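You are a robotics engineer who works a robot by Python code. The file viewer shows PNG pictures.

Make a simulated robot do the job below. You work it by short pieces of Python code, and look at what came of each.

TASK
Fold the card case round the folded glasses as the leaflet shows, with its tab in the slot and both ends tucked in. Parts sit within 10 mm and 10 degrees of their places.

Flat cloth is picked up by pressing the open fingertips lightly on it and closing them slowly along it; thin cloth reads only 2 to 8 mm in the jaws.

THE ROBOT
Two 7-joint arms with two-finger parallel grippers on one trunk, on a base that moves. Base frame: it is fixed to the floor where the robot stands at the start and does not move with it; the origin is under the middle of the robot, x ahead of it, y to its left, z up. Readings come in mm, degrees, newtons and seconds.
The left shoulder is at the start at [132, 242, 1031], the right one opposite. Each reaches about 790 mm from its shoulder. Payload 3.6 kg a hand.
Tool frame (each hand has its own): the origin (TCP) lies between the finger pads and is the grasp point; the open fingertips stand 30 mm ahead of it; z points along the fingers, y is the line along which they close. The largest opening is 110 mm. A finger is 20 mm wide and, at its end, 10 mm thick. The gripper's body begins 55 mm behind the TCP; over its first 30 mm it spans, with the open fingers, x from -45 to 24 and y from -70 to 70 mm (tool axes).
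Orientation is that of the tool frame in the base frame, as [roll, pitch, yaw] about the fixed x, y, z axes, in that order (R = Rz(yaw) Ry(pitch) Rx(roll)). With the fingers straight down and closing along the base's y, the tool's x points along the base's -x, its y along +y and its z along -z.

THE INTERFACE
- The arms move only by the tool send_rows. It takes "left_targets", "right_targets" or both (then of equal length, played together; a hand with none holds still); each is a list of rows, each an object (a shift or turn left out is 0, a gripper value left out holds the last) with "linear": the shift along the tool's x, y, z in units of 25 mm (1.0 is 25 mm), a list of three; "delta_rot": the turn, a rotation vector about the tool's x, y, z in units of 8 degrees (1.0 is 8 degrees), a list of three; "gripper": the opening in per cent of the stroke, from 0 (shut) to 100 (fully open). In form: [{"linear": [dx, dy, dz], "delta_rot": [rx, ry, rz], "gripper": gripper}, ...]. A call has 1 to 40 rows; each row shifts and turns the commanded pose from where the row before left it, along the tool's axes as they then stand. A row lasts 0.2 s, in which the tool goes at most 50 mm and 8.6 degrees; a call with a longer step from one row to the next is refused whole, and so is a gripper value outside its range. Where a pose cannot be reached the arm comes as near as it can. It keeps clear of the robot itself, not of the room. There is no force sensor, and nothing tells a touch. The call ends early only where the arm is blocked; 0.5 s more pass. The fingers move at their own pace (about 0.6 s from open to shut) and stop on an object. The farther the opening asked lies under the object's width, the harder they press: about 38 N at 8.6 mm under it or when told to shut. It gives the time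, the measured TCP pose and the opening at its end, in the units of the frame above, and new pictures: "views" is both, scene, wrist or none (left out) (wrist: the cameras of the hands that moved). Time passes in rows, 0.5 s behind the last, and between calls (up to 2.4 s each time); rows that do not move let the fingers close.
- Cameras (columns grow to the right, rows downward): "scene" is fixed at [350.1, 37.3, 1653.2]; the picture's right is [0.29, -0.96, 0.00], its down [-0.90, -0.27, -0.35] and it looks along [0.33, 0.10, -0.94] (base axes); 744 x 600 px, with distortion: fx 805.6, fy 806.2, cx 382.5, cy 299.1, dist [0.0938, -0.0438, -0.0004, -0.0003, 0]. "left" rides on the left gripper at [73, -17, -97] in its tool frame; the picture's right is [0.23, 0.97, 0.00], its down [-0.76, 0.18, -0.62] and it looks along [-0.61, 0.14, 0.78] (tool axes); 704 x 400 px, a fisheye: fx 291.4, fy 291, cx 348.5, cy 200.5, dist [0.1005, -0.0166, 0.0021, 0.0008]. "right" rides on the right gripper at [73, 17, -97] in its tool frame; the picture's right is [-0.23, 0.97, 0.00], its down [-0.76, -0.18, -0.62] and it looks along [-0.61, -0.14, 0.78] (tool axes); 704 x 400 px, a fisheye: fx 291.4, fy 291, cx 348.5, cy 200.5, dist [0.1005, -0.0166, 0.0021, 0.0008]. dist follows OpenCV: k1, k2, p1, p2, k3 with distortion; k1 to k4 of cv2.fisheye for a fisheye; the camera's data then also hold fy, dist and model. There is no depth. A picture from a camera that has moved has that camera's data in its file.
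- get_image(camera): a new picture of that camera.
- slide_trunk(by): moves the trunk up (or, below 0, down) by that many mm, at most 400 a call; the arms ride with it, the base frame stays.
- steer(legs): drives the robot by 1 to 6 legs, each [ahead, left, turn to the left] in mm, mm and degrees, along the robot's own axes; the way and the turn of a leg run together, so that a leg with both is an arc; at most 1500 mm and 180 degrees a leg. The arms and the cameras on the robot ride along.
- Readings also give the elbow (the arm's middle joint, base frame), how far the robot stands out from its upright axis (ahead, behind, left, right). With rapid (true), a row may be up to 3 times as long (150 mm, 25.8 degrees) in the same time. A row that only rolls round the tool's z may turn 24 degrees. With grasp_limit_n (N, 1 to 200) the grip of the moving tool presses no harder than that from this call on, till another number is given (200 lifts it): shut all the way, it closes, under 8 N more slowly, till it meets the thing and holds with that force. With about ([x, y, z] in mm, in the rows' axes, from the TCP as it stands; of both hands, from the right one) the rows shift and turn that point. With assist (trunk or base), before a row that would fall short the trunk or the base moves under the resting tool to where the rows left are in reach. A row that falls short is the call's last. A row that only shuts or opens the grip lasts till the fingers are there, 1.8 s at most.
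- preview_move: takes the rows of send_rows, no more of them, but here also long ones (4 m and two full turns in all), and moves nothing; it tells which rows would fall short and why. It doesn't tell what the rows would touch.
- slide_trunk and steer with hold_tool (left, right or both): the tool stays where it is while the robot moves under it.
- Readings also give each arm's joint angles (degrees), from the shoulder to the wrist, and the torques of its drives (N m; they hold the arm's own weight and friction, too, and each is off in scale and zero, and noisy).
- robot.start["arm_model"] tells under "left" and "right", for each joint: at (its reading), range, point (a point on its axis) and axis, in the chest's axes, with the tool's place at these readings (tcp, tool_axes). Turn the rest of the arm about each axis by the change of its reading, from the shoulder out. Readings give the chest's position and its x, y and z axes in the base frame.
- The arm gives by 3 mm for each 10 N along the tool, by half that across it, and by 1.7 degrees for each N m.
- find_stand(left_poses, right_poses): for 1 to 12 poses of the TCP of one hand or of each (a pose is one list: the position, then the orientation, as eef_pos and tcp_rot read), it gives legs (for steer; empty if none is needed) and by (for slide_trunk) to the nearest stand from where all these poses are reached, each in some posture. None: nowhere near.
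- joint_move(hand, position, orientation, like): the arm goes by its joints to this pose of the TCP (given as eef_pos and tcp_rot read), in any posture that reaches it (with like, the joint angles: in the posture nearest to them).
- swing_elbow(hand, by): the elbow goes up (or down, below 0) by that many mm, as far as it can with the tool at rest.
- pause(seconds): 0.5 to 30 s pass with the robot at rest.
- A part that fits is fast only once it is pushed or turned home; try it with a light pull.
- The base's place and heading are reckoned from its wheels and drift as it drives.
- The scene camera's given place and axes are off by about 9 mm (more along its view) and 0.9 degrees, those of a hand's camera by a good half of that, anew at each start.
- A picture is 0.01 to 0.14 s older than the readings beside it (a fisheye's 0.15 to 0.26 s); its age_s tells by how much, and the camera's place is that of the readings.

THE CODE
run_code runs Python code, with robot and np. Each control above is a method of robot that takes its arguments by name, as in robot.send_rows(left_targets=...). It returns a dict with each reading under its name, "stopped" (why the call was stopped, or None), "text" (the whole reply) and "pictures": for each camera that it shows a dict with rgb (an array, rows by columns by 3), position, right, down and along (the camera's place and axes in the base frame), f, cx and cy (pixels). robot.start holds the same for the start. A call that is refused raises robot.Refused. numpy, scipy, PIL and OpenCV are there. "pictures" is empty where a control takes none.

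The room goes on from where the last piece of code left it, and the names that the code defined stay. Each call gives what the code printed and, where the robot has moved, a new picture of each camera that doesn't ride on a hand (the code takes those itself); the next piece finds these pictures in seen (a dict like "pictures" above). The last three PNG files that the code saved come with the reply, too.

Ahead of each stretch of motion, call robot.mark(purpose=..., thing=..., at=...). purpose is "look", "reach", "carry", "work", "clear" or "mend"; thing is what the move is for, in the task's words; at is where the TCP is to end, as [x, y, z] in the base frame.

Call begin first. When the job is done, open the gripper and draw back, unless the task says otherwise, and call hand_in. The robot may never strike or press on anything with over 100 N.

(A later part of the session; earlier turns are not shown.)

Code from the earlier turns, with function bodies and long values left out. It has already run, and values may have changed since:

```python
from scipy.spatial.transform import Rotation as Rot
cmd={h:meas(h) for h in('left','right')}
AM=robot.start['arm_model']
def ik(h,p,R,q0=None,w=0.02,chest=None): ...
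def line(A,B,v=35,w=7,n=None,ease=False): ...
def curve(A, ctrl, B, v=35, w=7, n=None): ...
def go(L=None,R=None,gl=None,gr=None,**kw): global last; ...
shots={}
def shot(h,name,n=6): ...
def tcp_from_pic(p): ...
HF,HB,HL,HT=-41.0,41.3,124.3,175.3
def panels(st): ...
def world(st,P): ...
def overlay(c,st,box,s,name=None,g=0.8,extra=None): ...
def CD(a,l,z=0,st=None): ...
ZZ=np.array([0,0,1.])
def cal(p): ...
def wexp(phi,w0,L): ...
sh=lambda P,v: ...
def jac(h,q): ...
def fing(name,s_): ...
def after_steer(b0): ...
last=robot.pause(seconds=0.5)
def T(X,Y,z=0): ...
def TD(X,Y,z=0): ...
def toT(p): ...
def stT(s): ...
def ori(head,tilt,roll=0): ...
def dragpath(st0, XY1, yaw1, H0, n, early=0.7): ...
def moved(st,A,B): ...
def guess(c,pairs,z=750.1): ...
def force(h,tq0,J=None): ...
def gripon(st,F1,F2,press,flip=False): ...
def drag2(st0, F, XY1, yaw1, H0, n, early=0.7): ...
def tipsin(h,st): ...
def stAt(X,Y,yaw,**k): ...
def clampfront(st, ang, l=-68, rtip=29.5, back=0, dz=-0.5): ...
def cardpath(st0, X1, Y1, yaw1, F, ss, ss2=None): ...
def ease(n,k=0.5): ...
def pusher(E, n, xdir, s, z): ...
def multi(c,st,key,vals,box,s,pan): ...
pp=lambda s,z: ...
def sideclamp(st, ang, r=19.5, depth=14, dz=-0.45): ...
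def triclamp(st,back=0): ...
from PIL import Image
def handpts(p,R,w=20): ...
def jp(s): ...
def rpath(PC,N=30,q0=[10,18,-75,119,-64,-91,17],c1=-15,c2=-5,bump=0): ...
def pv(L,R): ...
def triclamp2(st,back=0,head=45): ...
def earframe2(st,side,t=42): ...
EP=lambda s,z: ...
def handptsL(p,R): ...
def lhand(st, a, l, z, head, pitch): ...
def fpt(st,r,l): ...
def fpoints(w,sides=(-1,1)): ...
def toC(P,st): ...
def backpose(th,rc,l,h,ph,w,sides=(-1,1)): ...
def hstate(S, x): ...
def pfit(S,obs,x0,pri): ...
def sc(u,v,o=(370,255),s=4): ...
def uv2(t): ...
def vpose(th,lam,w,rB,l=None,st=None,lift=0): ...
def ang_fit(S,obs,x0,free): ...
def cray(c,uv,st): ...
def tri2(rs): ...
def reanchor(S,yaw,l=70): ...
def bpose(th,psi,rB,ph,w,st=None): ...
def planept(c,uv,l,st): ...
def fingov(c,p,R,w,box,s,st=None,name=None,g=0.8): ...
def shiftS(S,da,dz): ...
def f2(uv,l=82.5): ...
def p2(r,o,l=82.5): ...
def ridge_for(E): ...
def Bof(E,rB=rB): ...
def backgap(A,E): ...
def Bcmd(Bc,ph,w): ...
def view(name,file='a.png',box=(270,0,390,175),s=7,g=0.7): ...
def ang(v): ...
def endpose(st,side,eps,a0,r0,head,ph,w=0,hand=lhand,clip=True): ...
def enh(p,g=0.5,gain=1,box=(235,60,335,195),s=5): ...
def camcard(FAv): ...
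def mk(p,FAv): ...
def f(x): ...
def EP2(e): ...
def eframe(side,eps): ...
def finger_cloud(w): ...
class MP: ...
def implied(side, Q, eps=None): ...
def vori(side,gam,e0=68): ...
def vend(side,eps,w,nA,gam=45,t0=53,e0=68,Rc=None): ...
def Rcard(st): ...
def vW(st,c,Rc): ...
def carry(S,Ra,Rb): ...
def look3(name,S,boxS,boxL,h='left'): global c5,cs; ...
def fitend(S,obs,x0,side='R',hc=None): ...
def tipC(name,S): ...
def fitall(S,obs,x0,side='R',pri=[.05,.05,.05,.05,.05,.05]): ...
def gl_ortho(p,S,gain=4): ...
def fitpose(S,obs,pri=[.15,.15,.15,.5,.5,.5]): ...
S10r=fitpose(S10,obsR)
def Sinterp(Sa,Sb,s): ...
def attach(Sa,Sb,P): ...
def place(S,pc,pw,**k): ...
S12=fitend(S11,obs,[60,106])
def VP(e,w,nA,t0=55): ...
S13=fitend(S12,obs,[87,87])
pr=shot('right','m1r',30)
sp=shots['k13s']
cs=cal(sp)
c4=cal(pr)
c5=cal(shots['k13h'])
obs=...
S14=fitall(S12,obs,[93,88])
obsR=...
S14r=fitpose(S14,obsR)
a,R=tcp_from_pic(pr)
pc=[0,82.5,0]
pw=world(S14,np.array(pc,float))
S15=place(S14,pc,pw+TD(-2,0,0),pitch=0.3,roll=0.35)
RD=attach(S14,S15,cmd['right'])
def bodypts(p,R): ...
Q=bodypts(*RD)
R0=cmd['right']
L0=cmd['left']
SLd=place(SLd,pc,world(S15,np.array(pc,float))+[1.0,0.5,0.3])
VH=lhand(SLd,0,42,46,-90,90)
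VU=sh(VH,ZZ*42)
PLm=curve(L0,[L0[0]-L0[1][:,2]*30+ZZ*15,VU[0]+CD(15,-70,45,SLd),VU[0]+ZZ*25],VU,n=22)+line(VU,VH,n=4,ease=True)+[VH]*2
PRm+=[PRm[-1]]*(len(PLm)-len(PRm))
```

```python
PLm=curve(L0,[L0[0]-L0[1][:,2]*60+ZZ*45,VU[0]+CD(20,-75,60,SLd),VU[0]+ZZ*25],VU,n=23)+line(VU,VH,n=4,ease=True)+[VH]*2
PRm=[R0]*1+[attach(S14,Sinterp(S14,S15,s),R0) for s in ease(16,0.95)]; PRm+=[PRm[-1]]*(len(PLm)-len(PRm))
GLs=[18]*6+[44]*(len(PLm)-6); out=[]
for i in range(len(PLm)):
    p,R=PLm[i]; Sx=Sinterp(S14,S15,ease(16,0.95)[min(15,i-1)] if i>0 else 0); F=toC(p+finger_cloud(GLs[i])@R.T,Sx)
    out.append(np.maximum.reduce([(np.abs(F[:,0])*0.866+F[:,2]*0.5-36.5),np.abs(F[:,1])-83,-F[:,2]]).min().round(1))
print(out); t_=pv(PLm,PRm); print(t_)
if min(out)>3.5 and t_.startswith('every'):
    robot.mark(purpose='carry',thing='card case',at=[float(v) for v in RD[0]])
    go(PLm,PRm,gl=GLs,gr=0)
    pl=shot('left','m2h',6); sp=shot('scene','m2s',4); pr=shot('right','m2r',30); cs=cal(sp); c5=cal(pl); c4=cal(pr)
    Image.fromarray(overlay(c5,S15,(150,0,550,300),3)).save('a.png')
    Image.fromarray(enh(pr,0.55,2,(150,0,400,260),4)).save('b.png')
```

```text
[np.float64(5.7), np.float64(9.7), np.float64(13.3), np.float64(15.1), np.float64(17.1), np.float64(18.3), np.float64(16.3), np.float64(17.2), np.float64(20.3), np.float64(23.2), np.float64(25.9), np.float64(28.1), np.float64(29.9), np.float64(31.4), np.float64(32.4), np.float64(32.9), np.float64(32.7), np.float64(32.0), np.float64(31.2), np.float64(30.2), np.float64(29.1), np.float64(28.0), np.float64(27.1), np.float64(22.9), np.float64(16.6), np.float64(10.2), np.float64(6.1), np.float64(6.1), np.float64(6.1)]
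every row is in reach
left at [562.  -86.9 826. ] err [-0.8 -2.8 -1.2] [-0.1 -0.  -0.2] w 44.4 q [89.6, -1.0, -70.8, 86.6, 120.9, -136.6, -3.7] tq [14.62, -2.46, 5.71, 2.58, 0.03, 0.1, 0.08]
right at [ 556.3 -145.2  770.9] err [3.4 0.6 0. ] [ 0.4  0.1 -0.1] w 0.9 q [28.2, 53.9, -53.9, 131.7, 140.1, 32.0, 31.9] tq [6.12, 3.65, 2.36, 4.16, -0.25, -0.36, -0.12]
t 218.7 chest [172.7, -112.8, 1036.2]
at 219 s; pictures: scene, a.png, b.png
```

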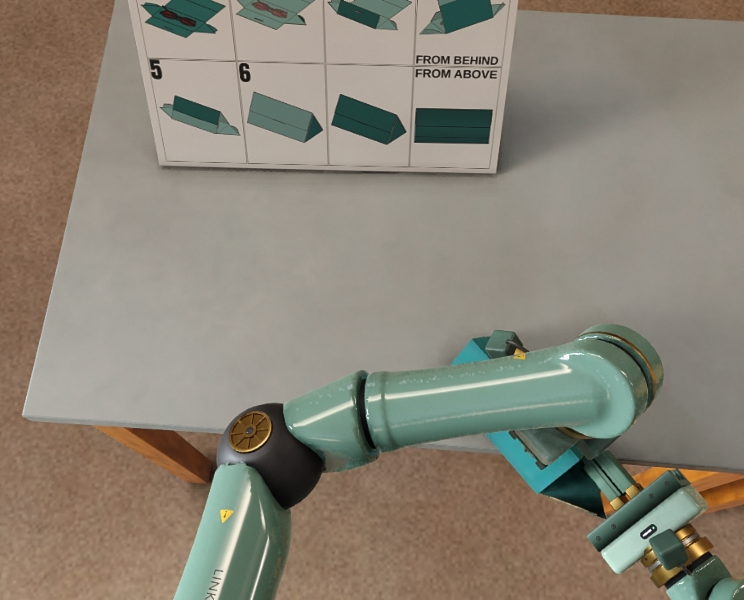

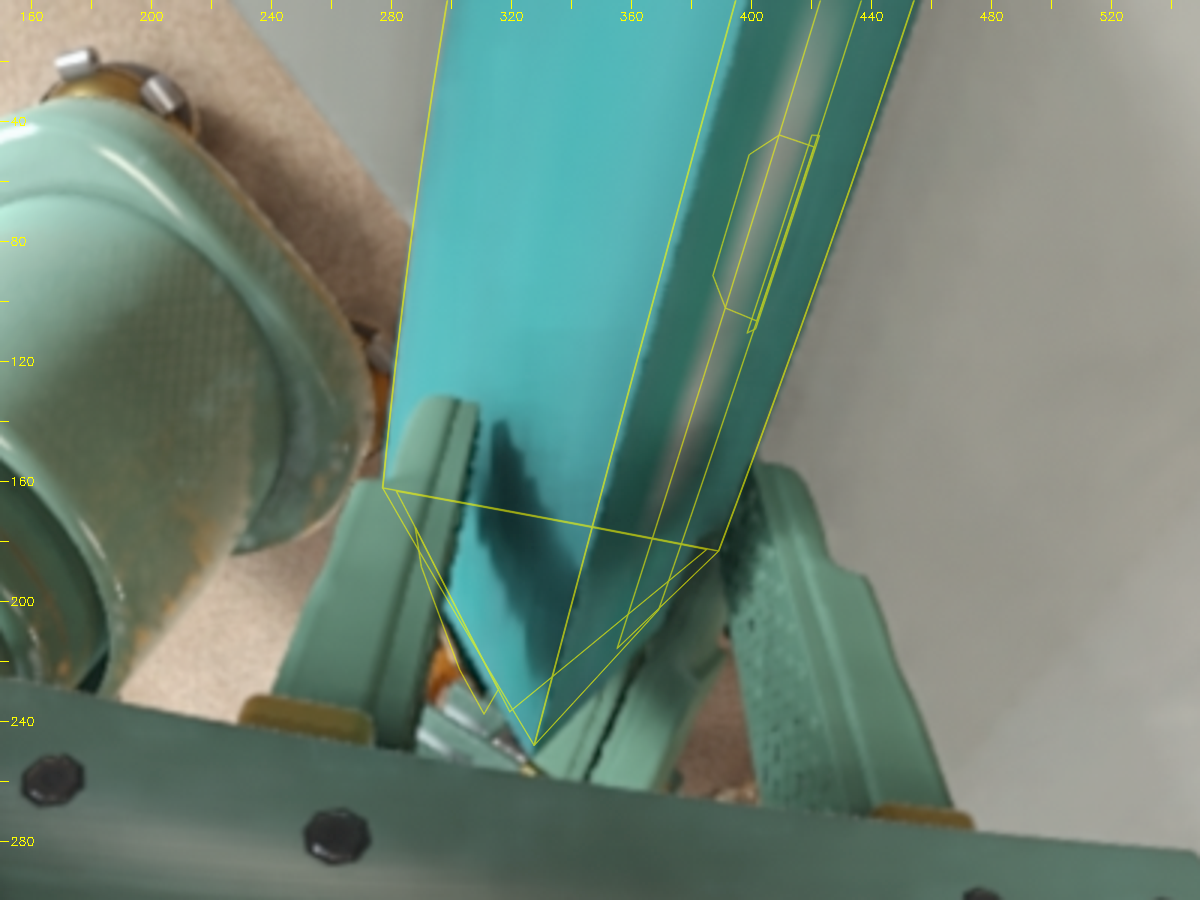

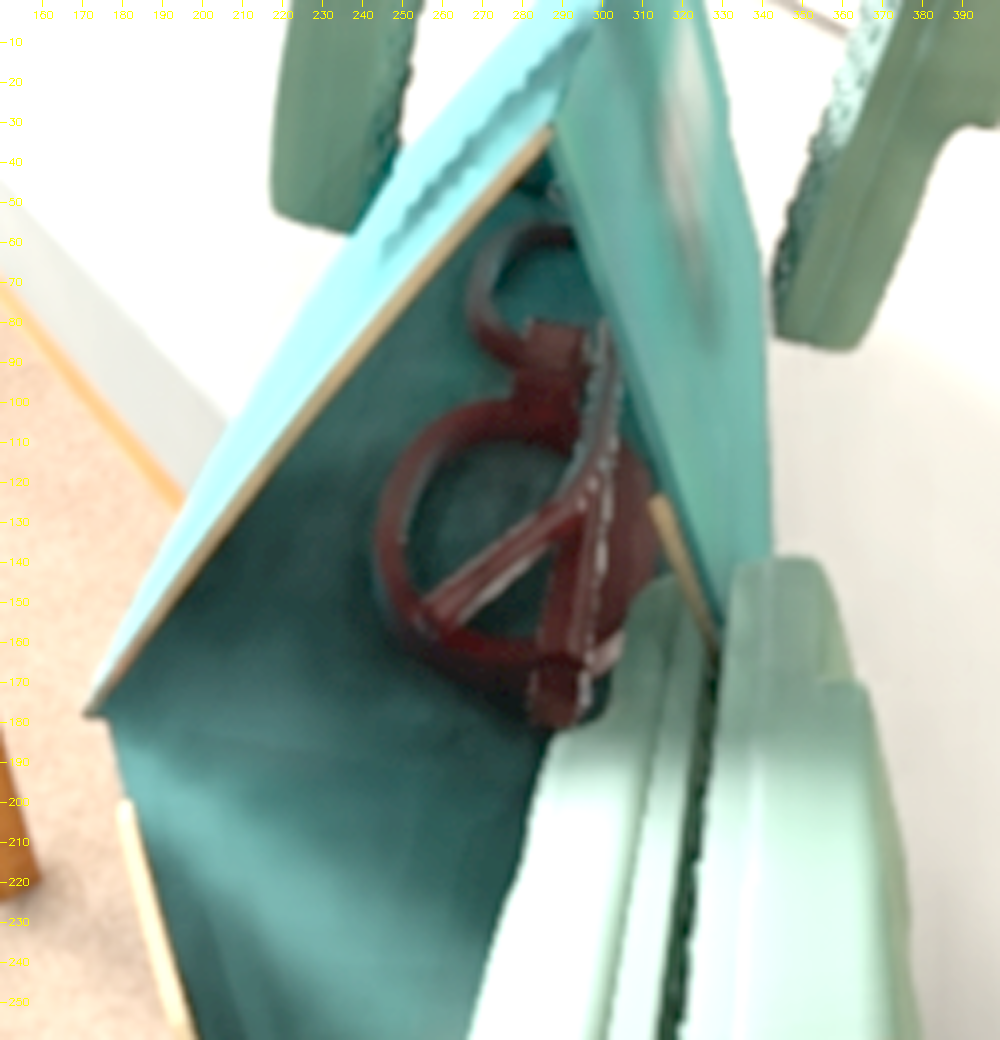

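```python
pr=shot('right','n0r',8); pl=shot('left','n0l',8); ps=shot('scene','n0s',6)
Image.fromarray(enh(pr,0.8,1,(0,0,704,400),2)).save('a.png')
Image.fromarray(enh(pl,0.8,1,(0,0,704,400),2)).save('b.png')
Image.fromarray(enh(ps,0.8,1,(0,0,744,600),2)).save('c.png')
```

```text
at 219 s; pictures: a.png, b.png, c.png
```

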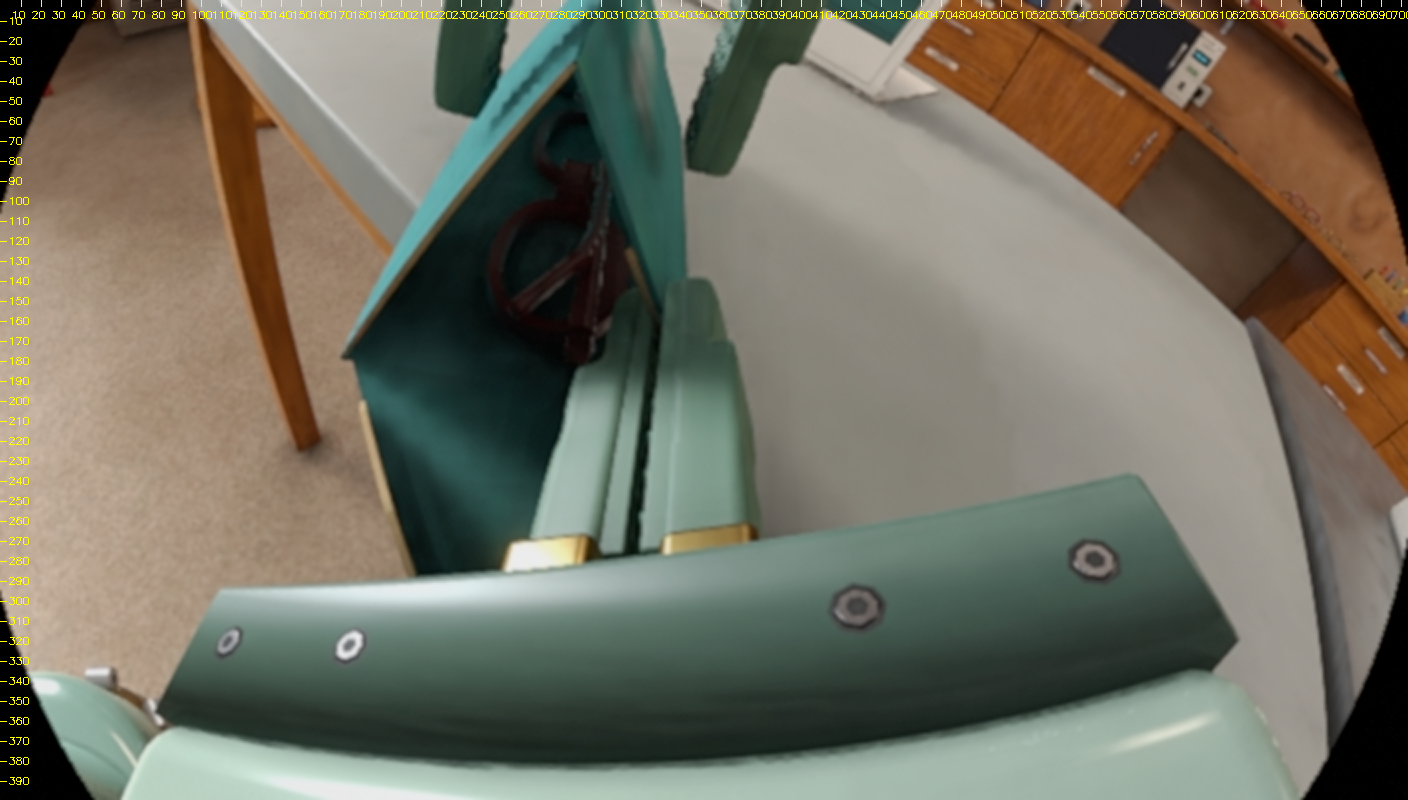

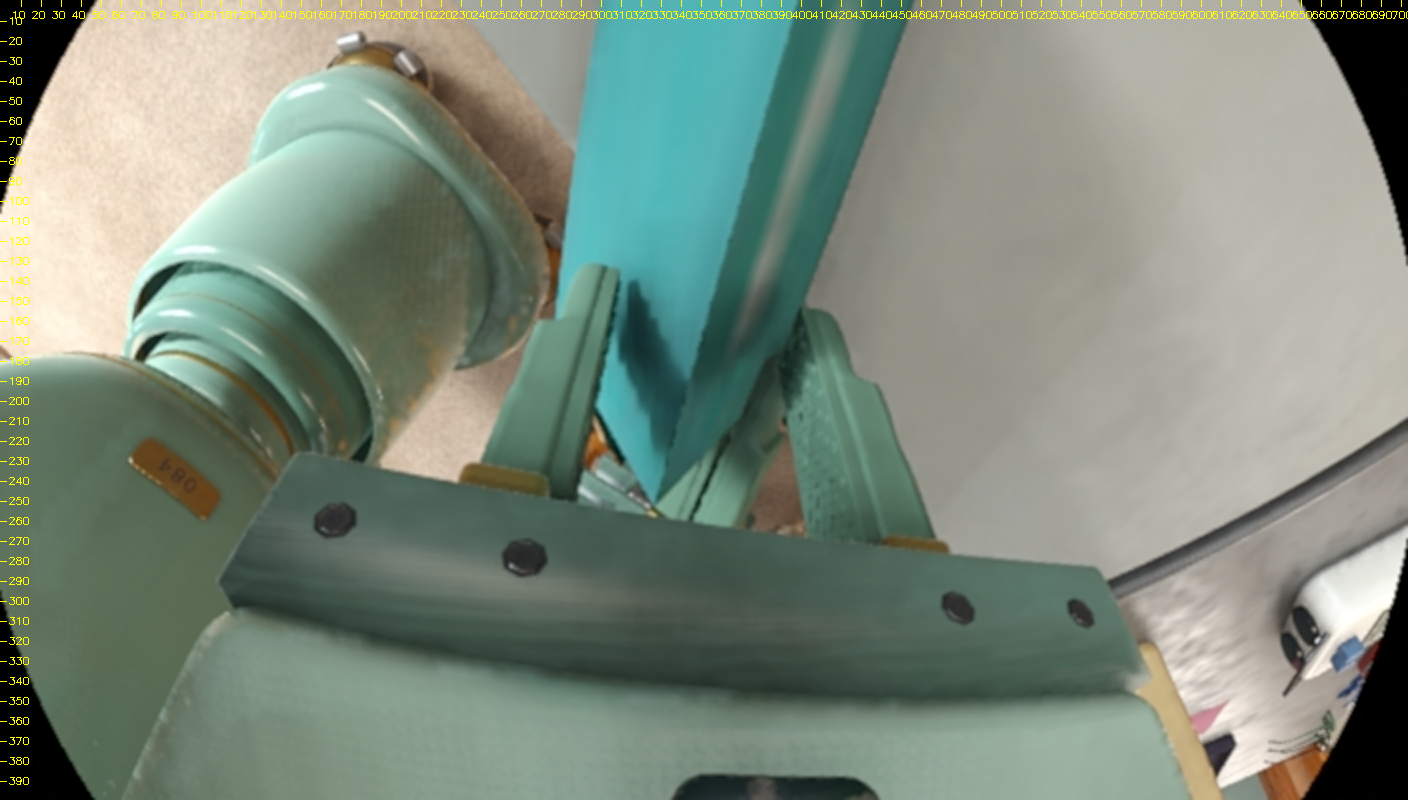

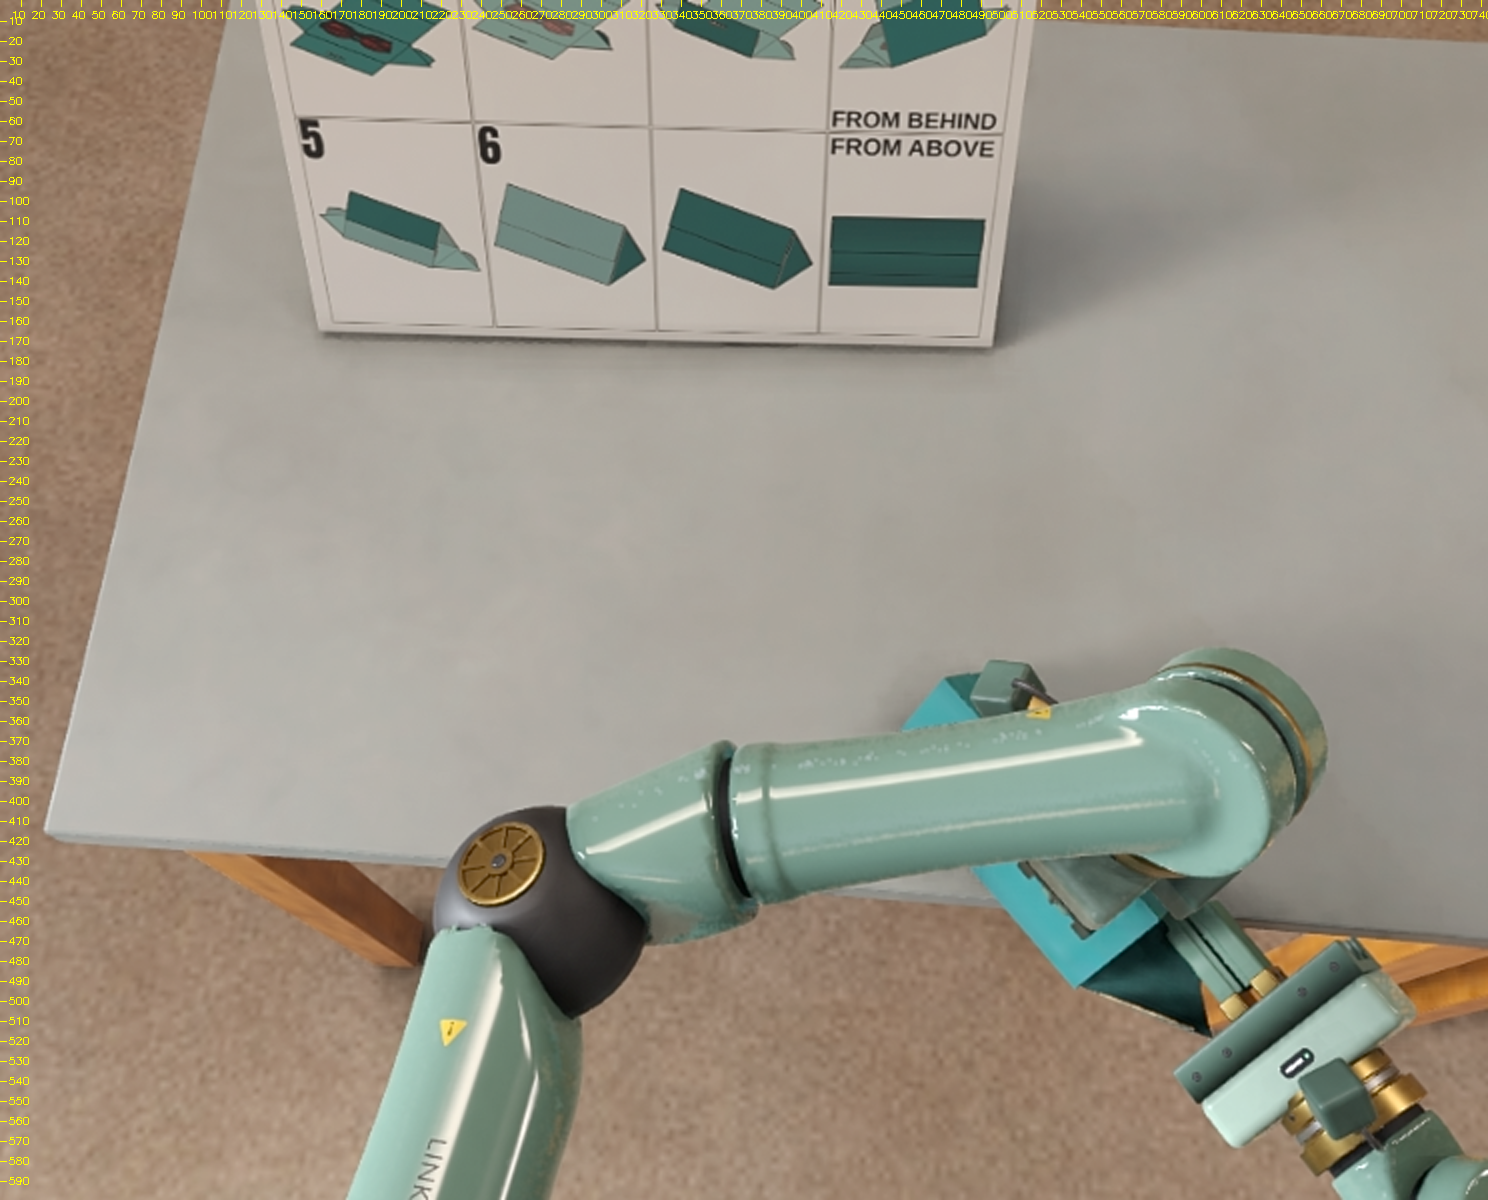

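```python
cr=cal(pr); cl=cal(pl)
aL,RL=tcp_from_pic(pl); aR,RR=tcp_from_pic(pr)
Image.fromarray(fingov(cr,aL,RL,pl['w'],(160,0,400,200),6,st=S15)).save('a.png')
Image.fromarray(fingov(cl,aL,RL,pl['w'],(260,0,480,280),5,st=S15)).save('b.png')
print(tipC('n0l',S15)); print(tipC('n0r',S15)); print(pl['w'],pr['w'])
print(aL-cmd['left'][0], aR-cmd['right'][0])
```

```text
(array([-2.98, 42.49, 46.99]), array([[-0., -1.,  0.],
       [-1.,  0., -0.],
       [ 0., -0., -1.]]))
(array([-30.52,  68.05,  15.27]), array([[ 0.5 , -0.86, -0.11],
       [-0.2 ,  0.  , -0.98],
       [ 0.84,  0.51, -0.17]]))
44.4 0.9
[ 1.11 -2.09  0.45] [1.07 0.04 0.76]
at 219 s; pictures: a.png, b.png
```

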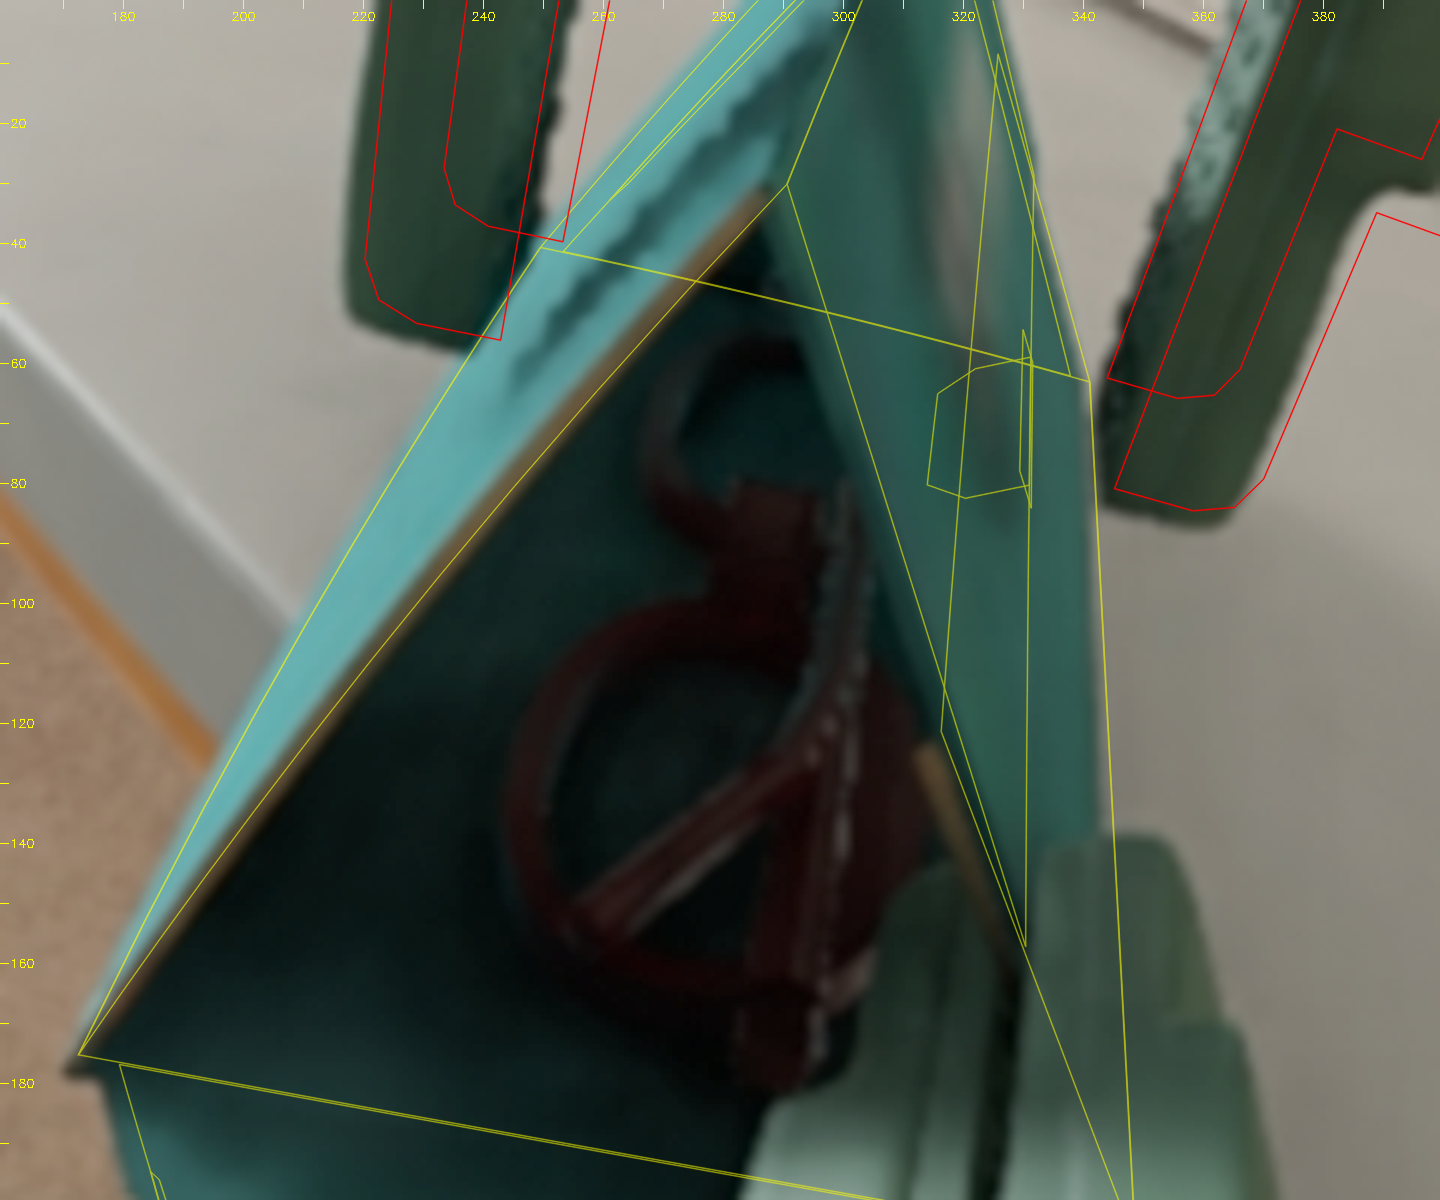

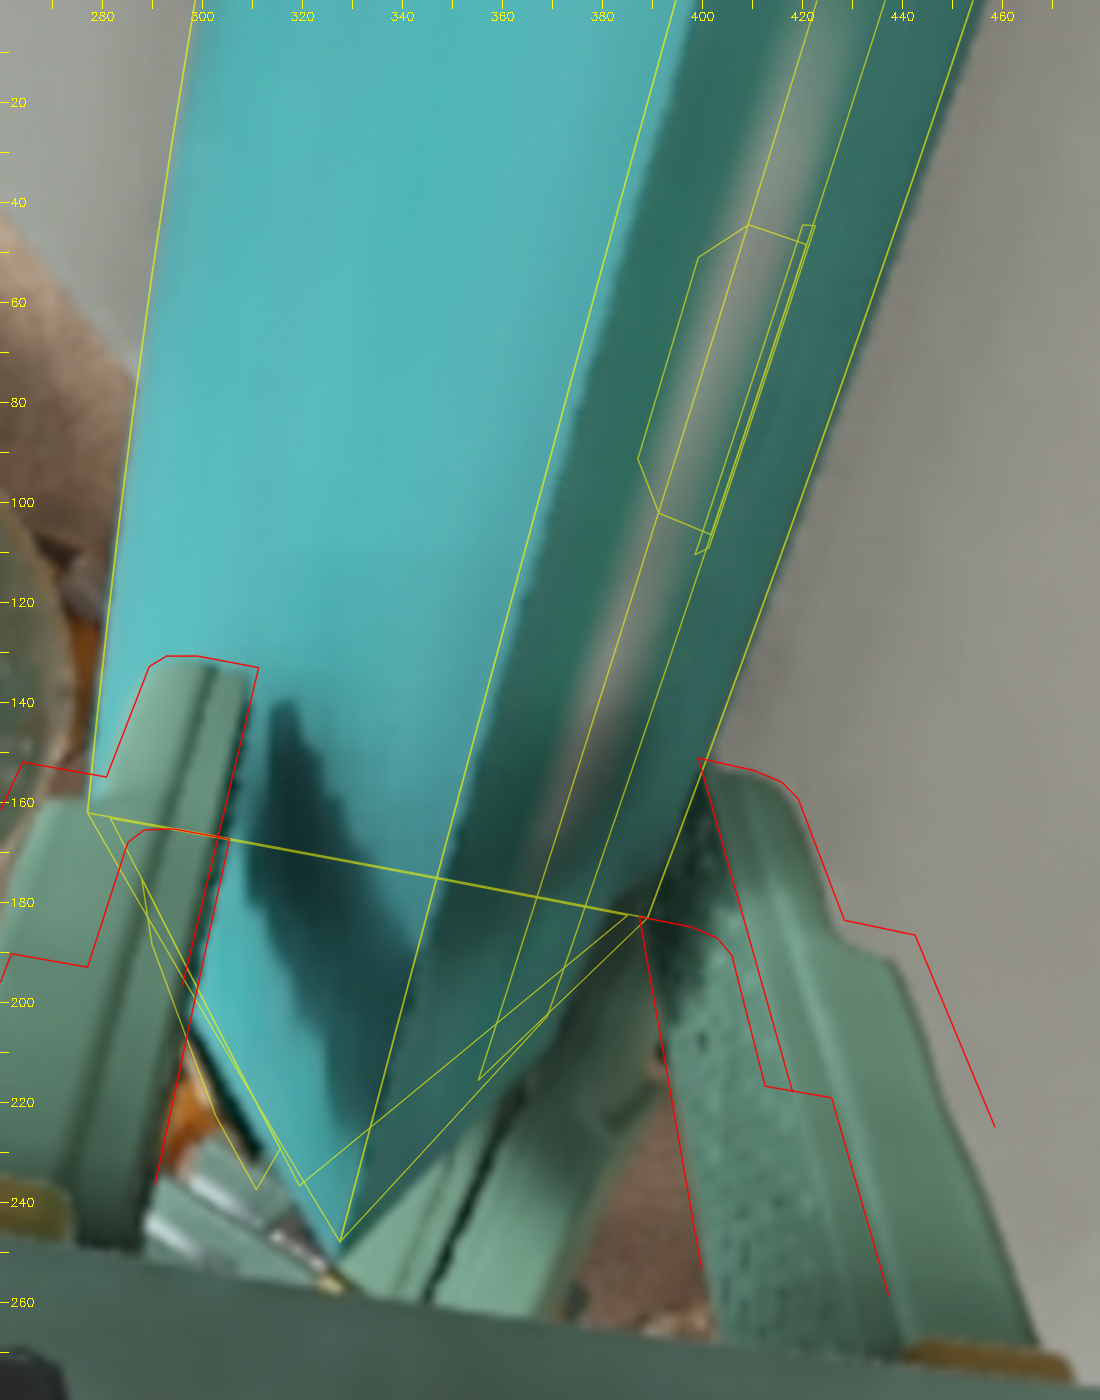

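```python
pn=panels(S15)
print('HB,HF',HB,HF); print('back',pn['back'][:2].round(1)); print('lid',pn['lid'][:2].round(1)); print('front',pn['front'][:2].round(1))
print(panels({**S15,'earL':79})['earL'].round(1))
def aat(P,z): return P[0][0]+(P[1][0]-P[0][0])*(z-P[0][2])/(P[1][2]-P[0][2])
for z in (33,35,37): print(z,aat(pn['back'],z)+1.0,aat(pn['lid'],z)-1.0)
SN={**S15,'earL':79,'endL':0}
for gam in (45,55):
  for eps,e0 in ((0,30),(0,40),(0,50),(0,68),(26,55),(40,68),(75,68),(93,68)):
    c,Rc,im=vend(1,eps,14,4,gam=gam,e0=e0)
    P=vW(SN,c,Rc); q,e,er=ik('right',*P,q0=[28,54,-54,132,140,32,32])
    B=bodypts(*P); hit=((B[:,0]>-5)&(B[:,2]<755)).sum()
    print(gam,eps,e0,c.round(1),im,'q',q.round(),round(e,1),round(er,1),'wrist',toT(P[0]-190*P[1][:,2]).round(),'maxX',B[B[:,2]<760][:,0].max().round() if (B[:,2]<760).any() else None)
print(AM['right']['range'])
```

```text
HB,HF 41.3 -41.0
back [[41.3 82.5  0. ]
 [ 0.7 82.5 72.4]]
lid [[  0.7  82.5  72.4]
 [-24.1  82.5  27.8]]
front [[-41.   82.5   0. ]
 [-14.6  82.5  42.8]]
[[  4.5 141.    0. ]
 [ 10.1 137.2  15. ]
 [ 18.2 122.9  15. ]
 [ 30.3  98.6   7. ]
 [ 32.5  92.    0. ]]
33 23.7812636814136 -22.23834413511657
35 22.658916025741693 -21.1251584155386
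37 21.53656837006979 -20.011972695960623
45 0 30 [  7.  135.7   0.8] [74.4 47.2] q [-22. -21.  -4. 110. 162. -52.  85.] 4.9 4.5 wrist [-257. -118.  -94.] maxX -73.0
45 0 40 [  7.  134.7  -0.6] [83.6 45.6] q [-25. -20.  -7. 114. 162. -43.  73.] 0.0 0.0 wrist [-267. -127.  -69.] maxX -76.0
45 0 50 [  7.  133.8  -2.1] [93.9 44.4] q [ 13.  37. -68. 121.  61.  81. 124.] 0.0 0.0 wrist [-273. -133.  -42.] maxX -78.0
45 0 68 [  7.  132.4  -5.2] [133.2  43.2] q [  0.  32. -53. 132.  84.  64.  99.] 0.0 0.0 wrist [-275. -134.    9.] maxX -80.0
45 26 55 [  7.  130.   24.1] [73.9 37.5] q [  8.  35. -62. 129.  71.  73. 114.] 0.0 0.0 wrist [-272. -132.   -0.] maxX -77.0
45 40 68 [  7.  122.7  35. ] [73.4 29.6] q [ -4.  25. -47. 138.  93.  58.  87.] 0.0 0.0 wrist [-268. -127.   50.] maxX -73.0
45 75 68 [ 7.  94.1 55.3] [57.   5.3] q [ -3.  16. -44. 138. 101.  54.  76.] 0.0 0.0 wrist [-247. -107.   70.] maxX -52.0
45 93 68 [ 7.  80.2 57.6] [42.5  3.4] q [ -1.  14. -44. 137. 102.  54.  73.] 0.0 0.0 wrist [-237.  -98.   72.] maxX -42.0
55 0 30 [  7.7 136.5   0.2] [59.6 49.3] q [-17. -21.   2. 104. 162. -66.  94.] 5.2 4.8 wrist [-240. -136. -123.] maxX -69.0
55 0 40 [  7.7 135.6  -1.1] [66.7 48. ] q [-20. -18.  -2. 108. 162. -57.  83.] 0.0 0.0 wrist [-254. -149.  -97.] maxX -72.0
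55 0 50 [  7.7 134.8  -2.3] [78.6 47. ] q [-23.  -9.  -9. 116. 162. -39.  70.] 0.0 0.0 wrist [-263. -158.  -69.] maxX -75.0
55 0 68 [  7.7 133.4  -4.7] [97.5 45.7] q [  8.  42. -61. 129.  77.  64. 114.] 0.0 0.0 wrist [-271. -165.  -13.] maxX -77.0
55 26 55 [  7.7 131.   23.9] [59.3 40.4] q [-25.  -4. -14. 125. 162. -23.  60.] 0.0 0.0 wrist [-264. -159.  -27.] maxX -74.0
55 40 68 [  7.7 123.7  35.1] [56.7 32.7] q [  3.  38. -53. 136.  86.  57. 105.] 0.0 0.0 wrist [-264. -158.   27.] maxX -70.0
55 75 68 [ 7.7 95.1 55.3] [44.7  7.8] q [ -1.  26. -44. 137.  99.  45.  93.] 0.0 0.0 wrist [-244. -138.   47.] maxX -50.0
55 93 68 [ 7.7 81.4 57.6] [29.3  4.6] q [ -3.  20. -40. 136. 104.  39.  87.] 0.0 0.0 wrist [-234. -129.   49.] maxX -40.0
[[-66.0, 170.0], [-23.0, 147.0], [-147.0, 147.0], [2.0, 144.0], [-164.0, 164.0], [-164.0, 164.0], [-172.0, 172.0]]
at 219 s; pictures: none, as the robot has not moved
```

```python
dR=np.array([1.1,0.0,0.8])  # pic - cmd for right
SR={**SN,'x':SN['x']-dR[0],'y':SN['y']-dR[1],'z':SN['z']-dR[2]}
c0,R0=tipC('n0r',S15)
def cardcloud(S):
    pn=panels(S); pts=[]
    for k in ('floor','front','back','lid','endL','earL'):
        P=pn[k]; ctr=P.mean(0)
        for p,q in zip(P,np.roll(P,-1,0)):
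            for s in np.linspace(0,1,40):
                e=p+(q-p)*s
                for r in np.linspace(0,1,25): pts.append(e+(ctr-e)*r)
    return np.array(pts)
from scipy.spatial import cKDTree
CT=cKDTree(cardcloud(SN))
def fullf(w):
    F=finger_cloud(w); G=np.array([[x,s*(w/2+y),z] for s in(-1,1) for x in (-10,0,10) for y in (0,8,17) for z in np.arange(-55,-9,3)])
    B=np.array([[x,y,z] for x in np.arange(-24,25,6) for y in np.arange(-70,71,5) for z in (-55,)]+[[x,y,z] for x in (-24,24) for y in np.arange(-70,71,5) for z in np.arange(-85,-54,5)]+[[-45,y,z] for y in np.arange(-35,36,5) for z in np.arange(-100,-54,5)])
    return np.vstack([F,G]),B
def clear(P,w,S=SR,tree=CT):
    F,B=fullf(w); o=np.array([S['x'],S['y'],S['z']]); Rr=Rcard(S)
    return [round(tree.query(((P[0]+X@P[1].T)-o)@Rr)[0].min(),1) for X in (F,B)]
def stage(eps,w,nA,gam,e0,t0=53):
    c,Rc,im=vend(1,eps,w,nA,gam=gam,e0=e0,t0=t0); return vW(SR,c,Rc),im
for gam,e0 in ((60,50),(65,50),(65,60),(60,68),(70,68)):
    P,im=stage(0,14,4,gam,e0); print(gam,e0,im,toT(P[0]-190*P[1][:,2]).round(),np.degrees(Rot.from_matrix(RD[1].T@P[1]).as_rotvec()).round(), pv(None,line(RD,P,v=15,w=5)))
print(toT(RD[0]-190*RD[1][:,2]), toT(np.array(last['chest position'])))
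```

```text
60 50 [71.5 48.3] [-257. -170.  -82.] [-19.  36.  71.] every row is in reach
65 50 [60.4 49.7] [-249. -182.  -95.] [-15.  39.  69.] every row is in reach
65 60 [75.4 49. ] [-258. -190.  -63.] [-16.  29.  68.] every row is in reach
60 68 [89.7 47.1] [-268. -180.  -24.] [-20.  17.  68.] every row is in reach
70 68 [75.5 50.2] [-254. -208.  -46.] [-11.  23.  65.] every row is in reach
[-157.08 -225.78   55.8 ] [-372.2    4.1  286.1]
at 219 s; pictures: scene
```

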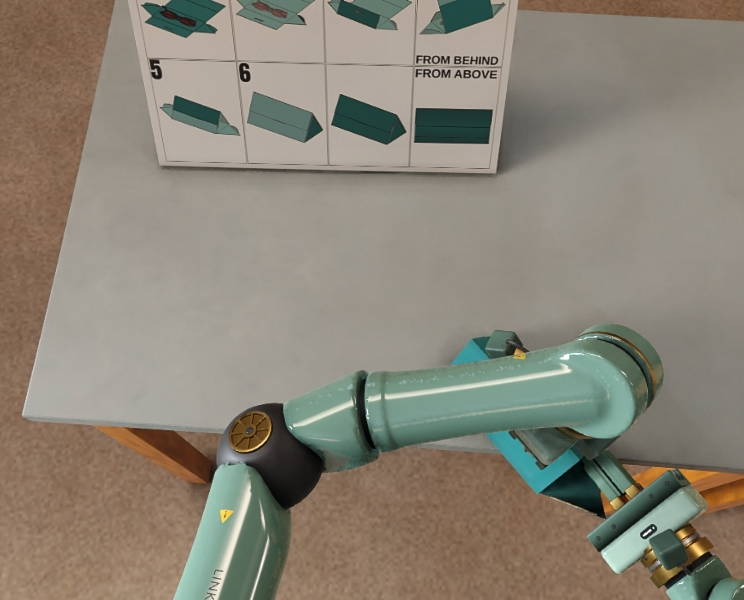

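```python
tq0=np.array(last['left_joint torques'],float)
def Vpose(z,a=3.6): return lhand(SLd,a,42,z,-90,90)
V1=Vpose(38.5); V2=Vpose(33.0)
robot.mark(purpose='work',thing='card case (steady it on the table)',at=V2[0].round().tolist())
L=line(VH,V1,n=2)+line(V1,V2,n=3)+[V2]
R1=(RD[0]+RD[1][:,0]*1.2+ZZ*0.5,RD[1])
R=[RD,R1,R1,R1,R1,R1]
go(L,R,None,7)
print(force('left',tq0).round(1))
pr=shot('right','n1r',8); pl=shot('left','n1l',8)
cr=cal(pr); cl=cal(pl); aL,RL=tcp_from_pic(pl)
Image.fromarray(fingov(cr,aL,RL,pl['w'],(160,0,400,300),4,st=SN)).save('a.png')
Image.fromarray(fingov(cl,aL,RL,pl['w'],(260,0,480,280),4,st=SN)).save('b.png')
print(tipC('n1l',S15)[0], tipC('n1r',S15)[0],aL-cmd['left'][0])
```

```text
left at [558.2 -83.9 815.7] err [-1.6 -1.7  1.5] [-0.  -0.2 -0.1] w 43.9 q [87.3, -0.4, -70.5, 88.0, 119.0, -137.1, -3.6] tq [12.67, -2.51, 4.82, 2.43, 0.12, 0.26, 0.05]
right at [ 554.8 -143.2  772.2] err [ 2.3  2.  -0.2] [ 0.4  0.1 -0.1] w 7.2 q [28.5, 53.7, -54.2, 131.7, 140.3, 32.3, 31.6] tq [6.69, 4.2, 2.29, 4.49, -0.24, -0.32, -0.13]
t 220.4 chest [172.4, -112.7, 1036.5]
[-0.1 -1.  -4.2]
[ 1.54 42.82 35.92] [-30.01  67.39  16.24] [ 0.07 -1.95  2.37]
at 220 s; pictures: scene, a.png, b.png
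```

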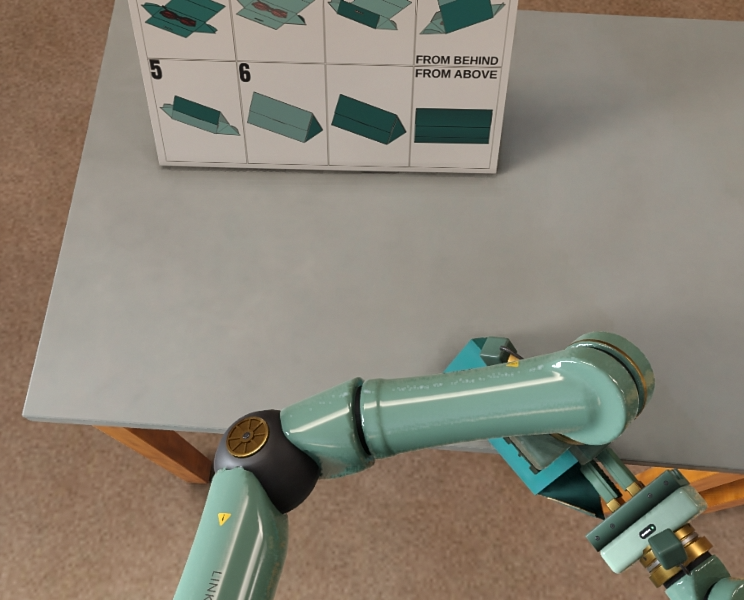

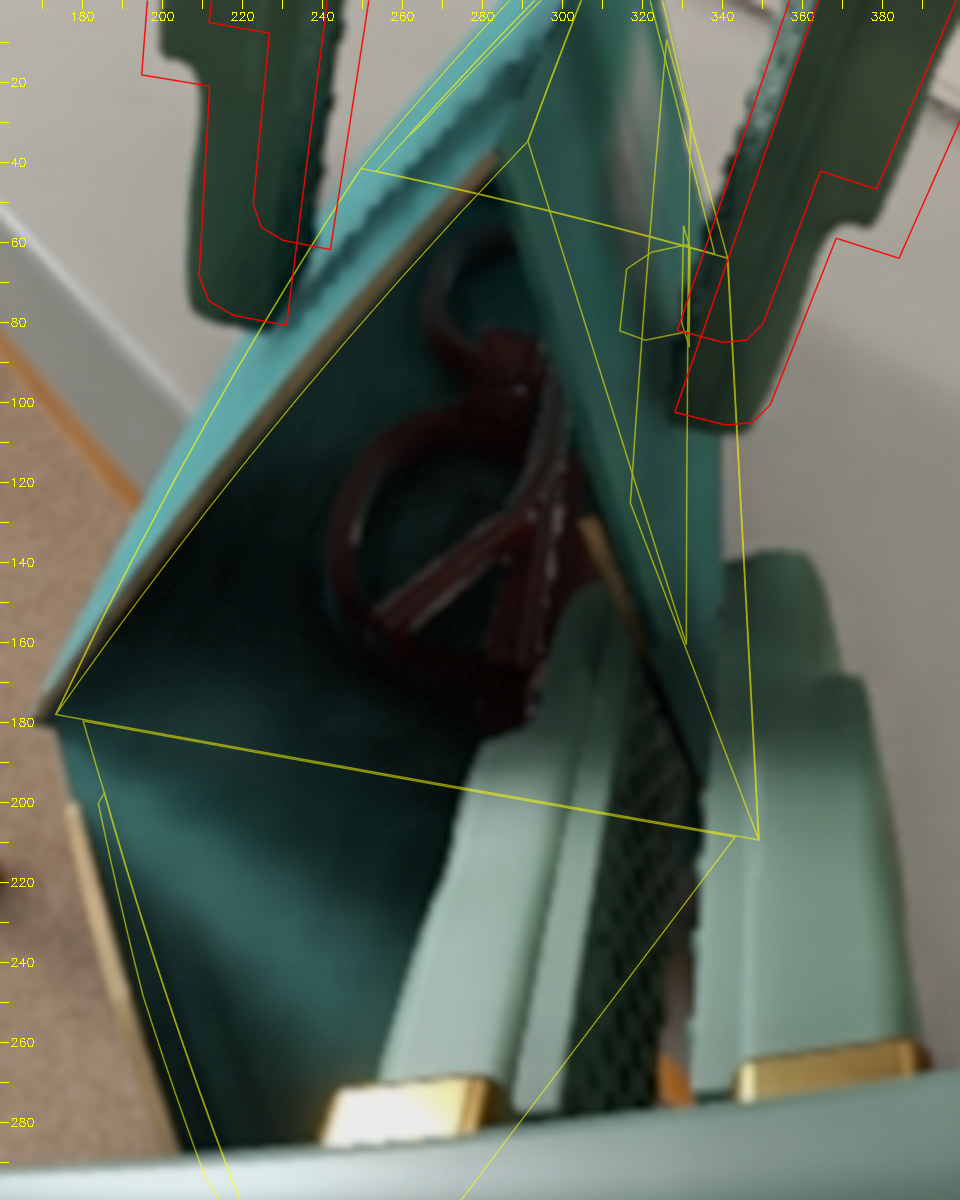

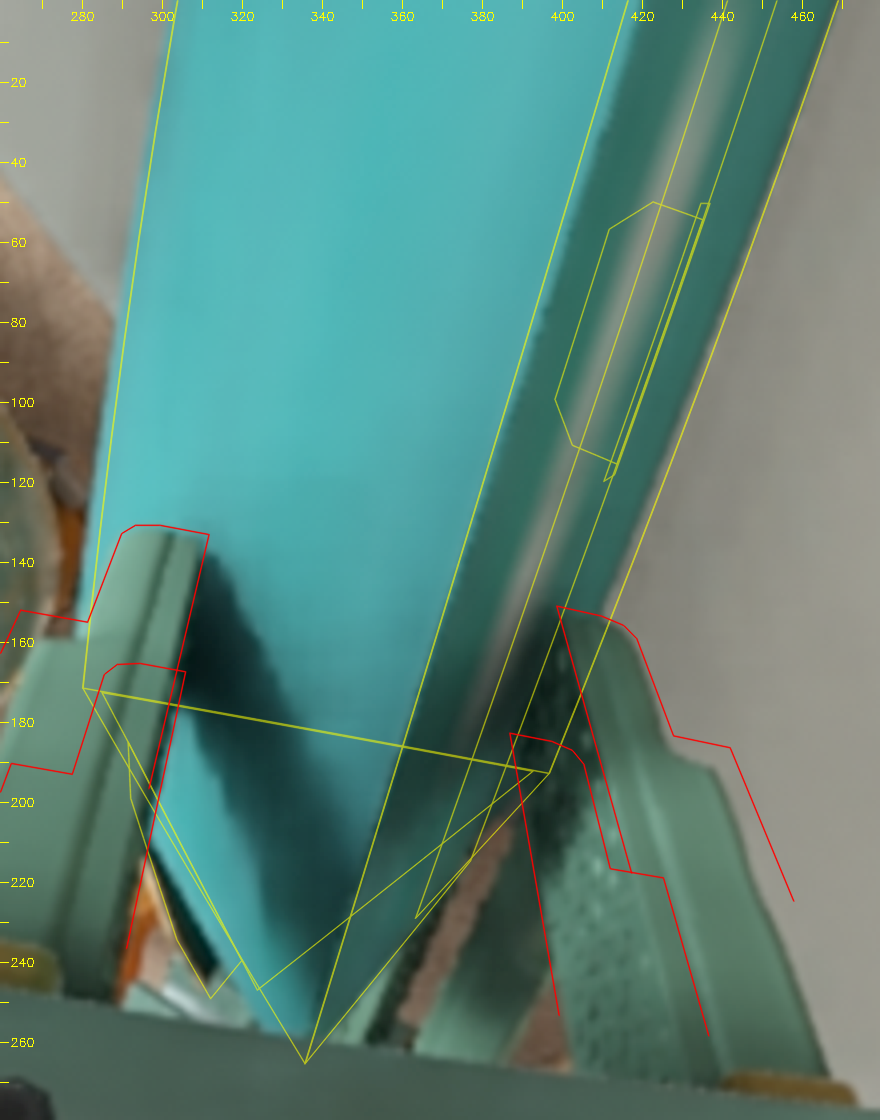

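```python
obs=[(cr,'back',0,np.array([170.5,178.5]),1),(cr,'back',1,np.array([284.8,38.5]),1),(cr,'front',1,np.array([307,129.]),0.6),(cr,'back',3,np.array([247.5,41.]),0.25)]
S16=fitpose(SN,obs,pri=[.3,.3,.6,.8,2,2])
Image.fromarray(overlay(cr,S16,(160,0,400,300),4)).save('a.png')
print(S16)
aR,RR=tcp_from_pic(pr); print(aR-cmd['right'][0]); print(tipC('n1r',S16))
Image.fromarray(gl_ortho(pr,S16,2.5)).save('b.png') if isinstance(gl_ortho(pr,S16,2.5),np.ndarray) else print('no arr')
```

```text
[-0.9  1.1 -1.5 -0.5 -0.2 -0.2] [-0.5 -0.  -0.7  0.3  2.1 -0.7  0.4  0.3 -0.3  0.3 -0.9 -0.4 -0.4 -0.4]
{'x': np.float64(584.0086224455467), 'y': np.float64(-48.49563510627643), 'z': np.float64(748.8681353769139), 'yaw': np.float64(-213.92956709849005), 'front': 121.6, 'back': 119.3, 'lid': 121.6, 'tab': 90, 'earR': np.float64(88.0), 'earL': 79, 'pitch': np.float64(0.09316724591494413), 'roll': np.float64(0.13759600766265187), 'endR': np.float64(93.0), 'endL': 0}
[1.37 0.36 0.31]
(array([-31.9 ,  67.49,  18.12]), array([[ 0.51, -0.86, -0.1 ],
       [-0.21, -0.01, -0.98],
       [ 0.84,  0.52, -0.18]]))
at 220 s; pictures: a.png, b.png
```

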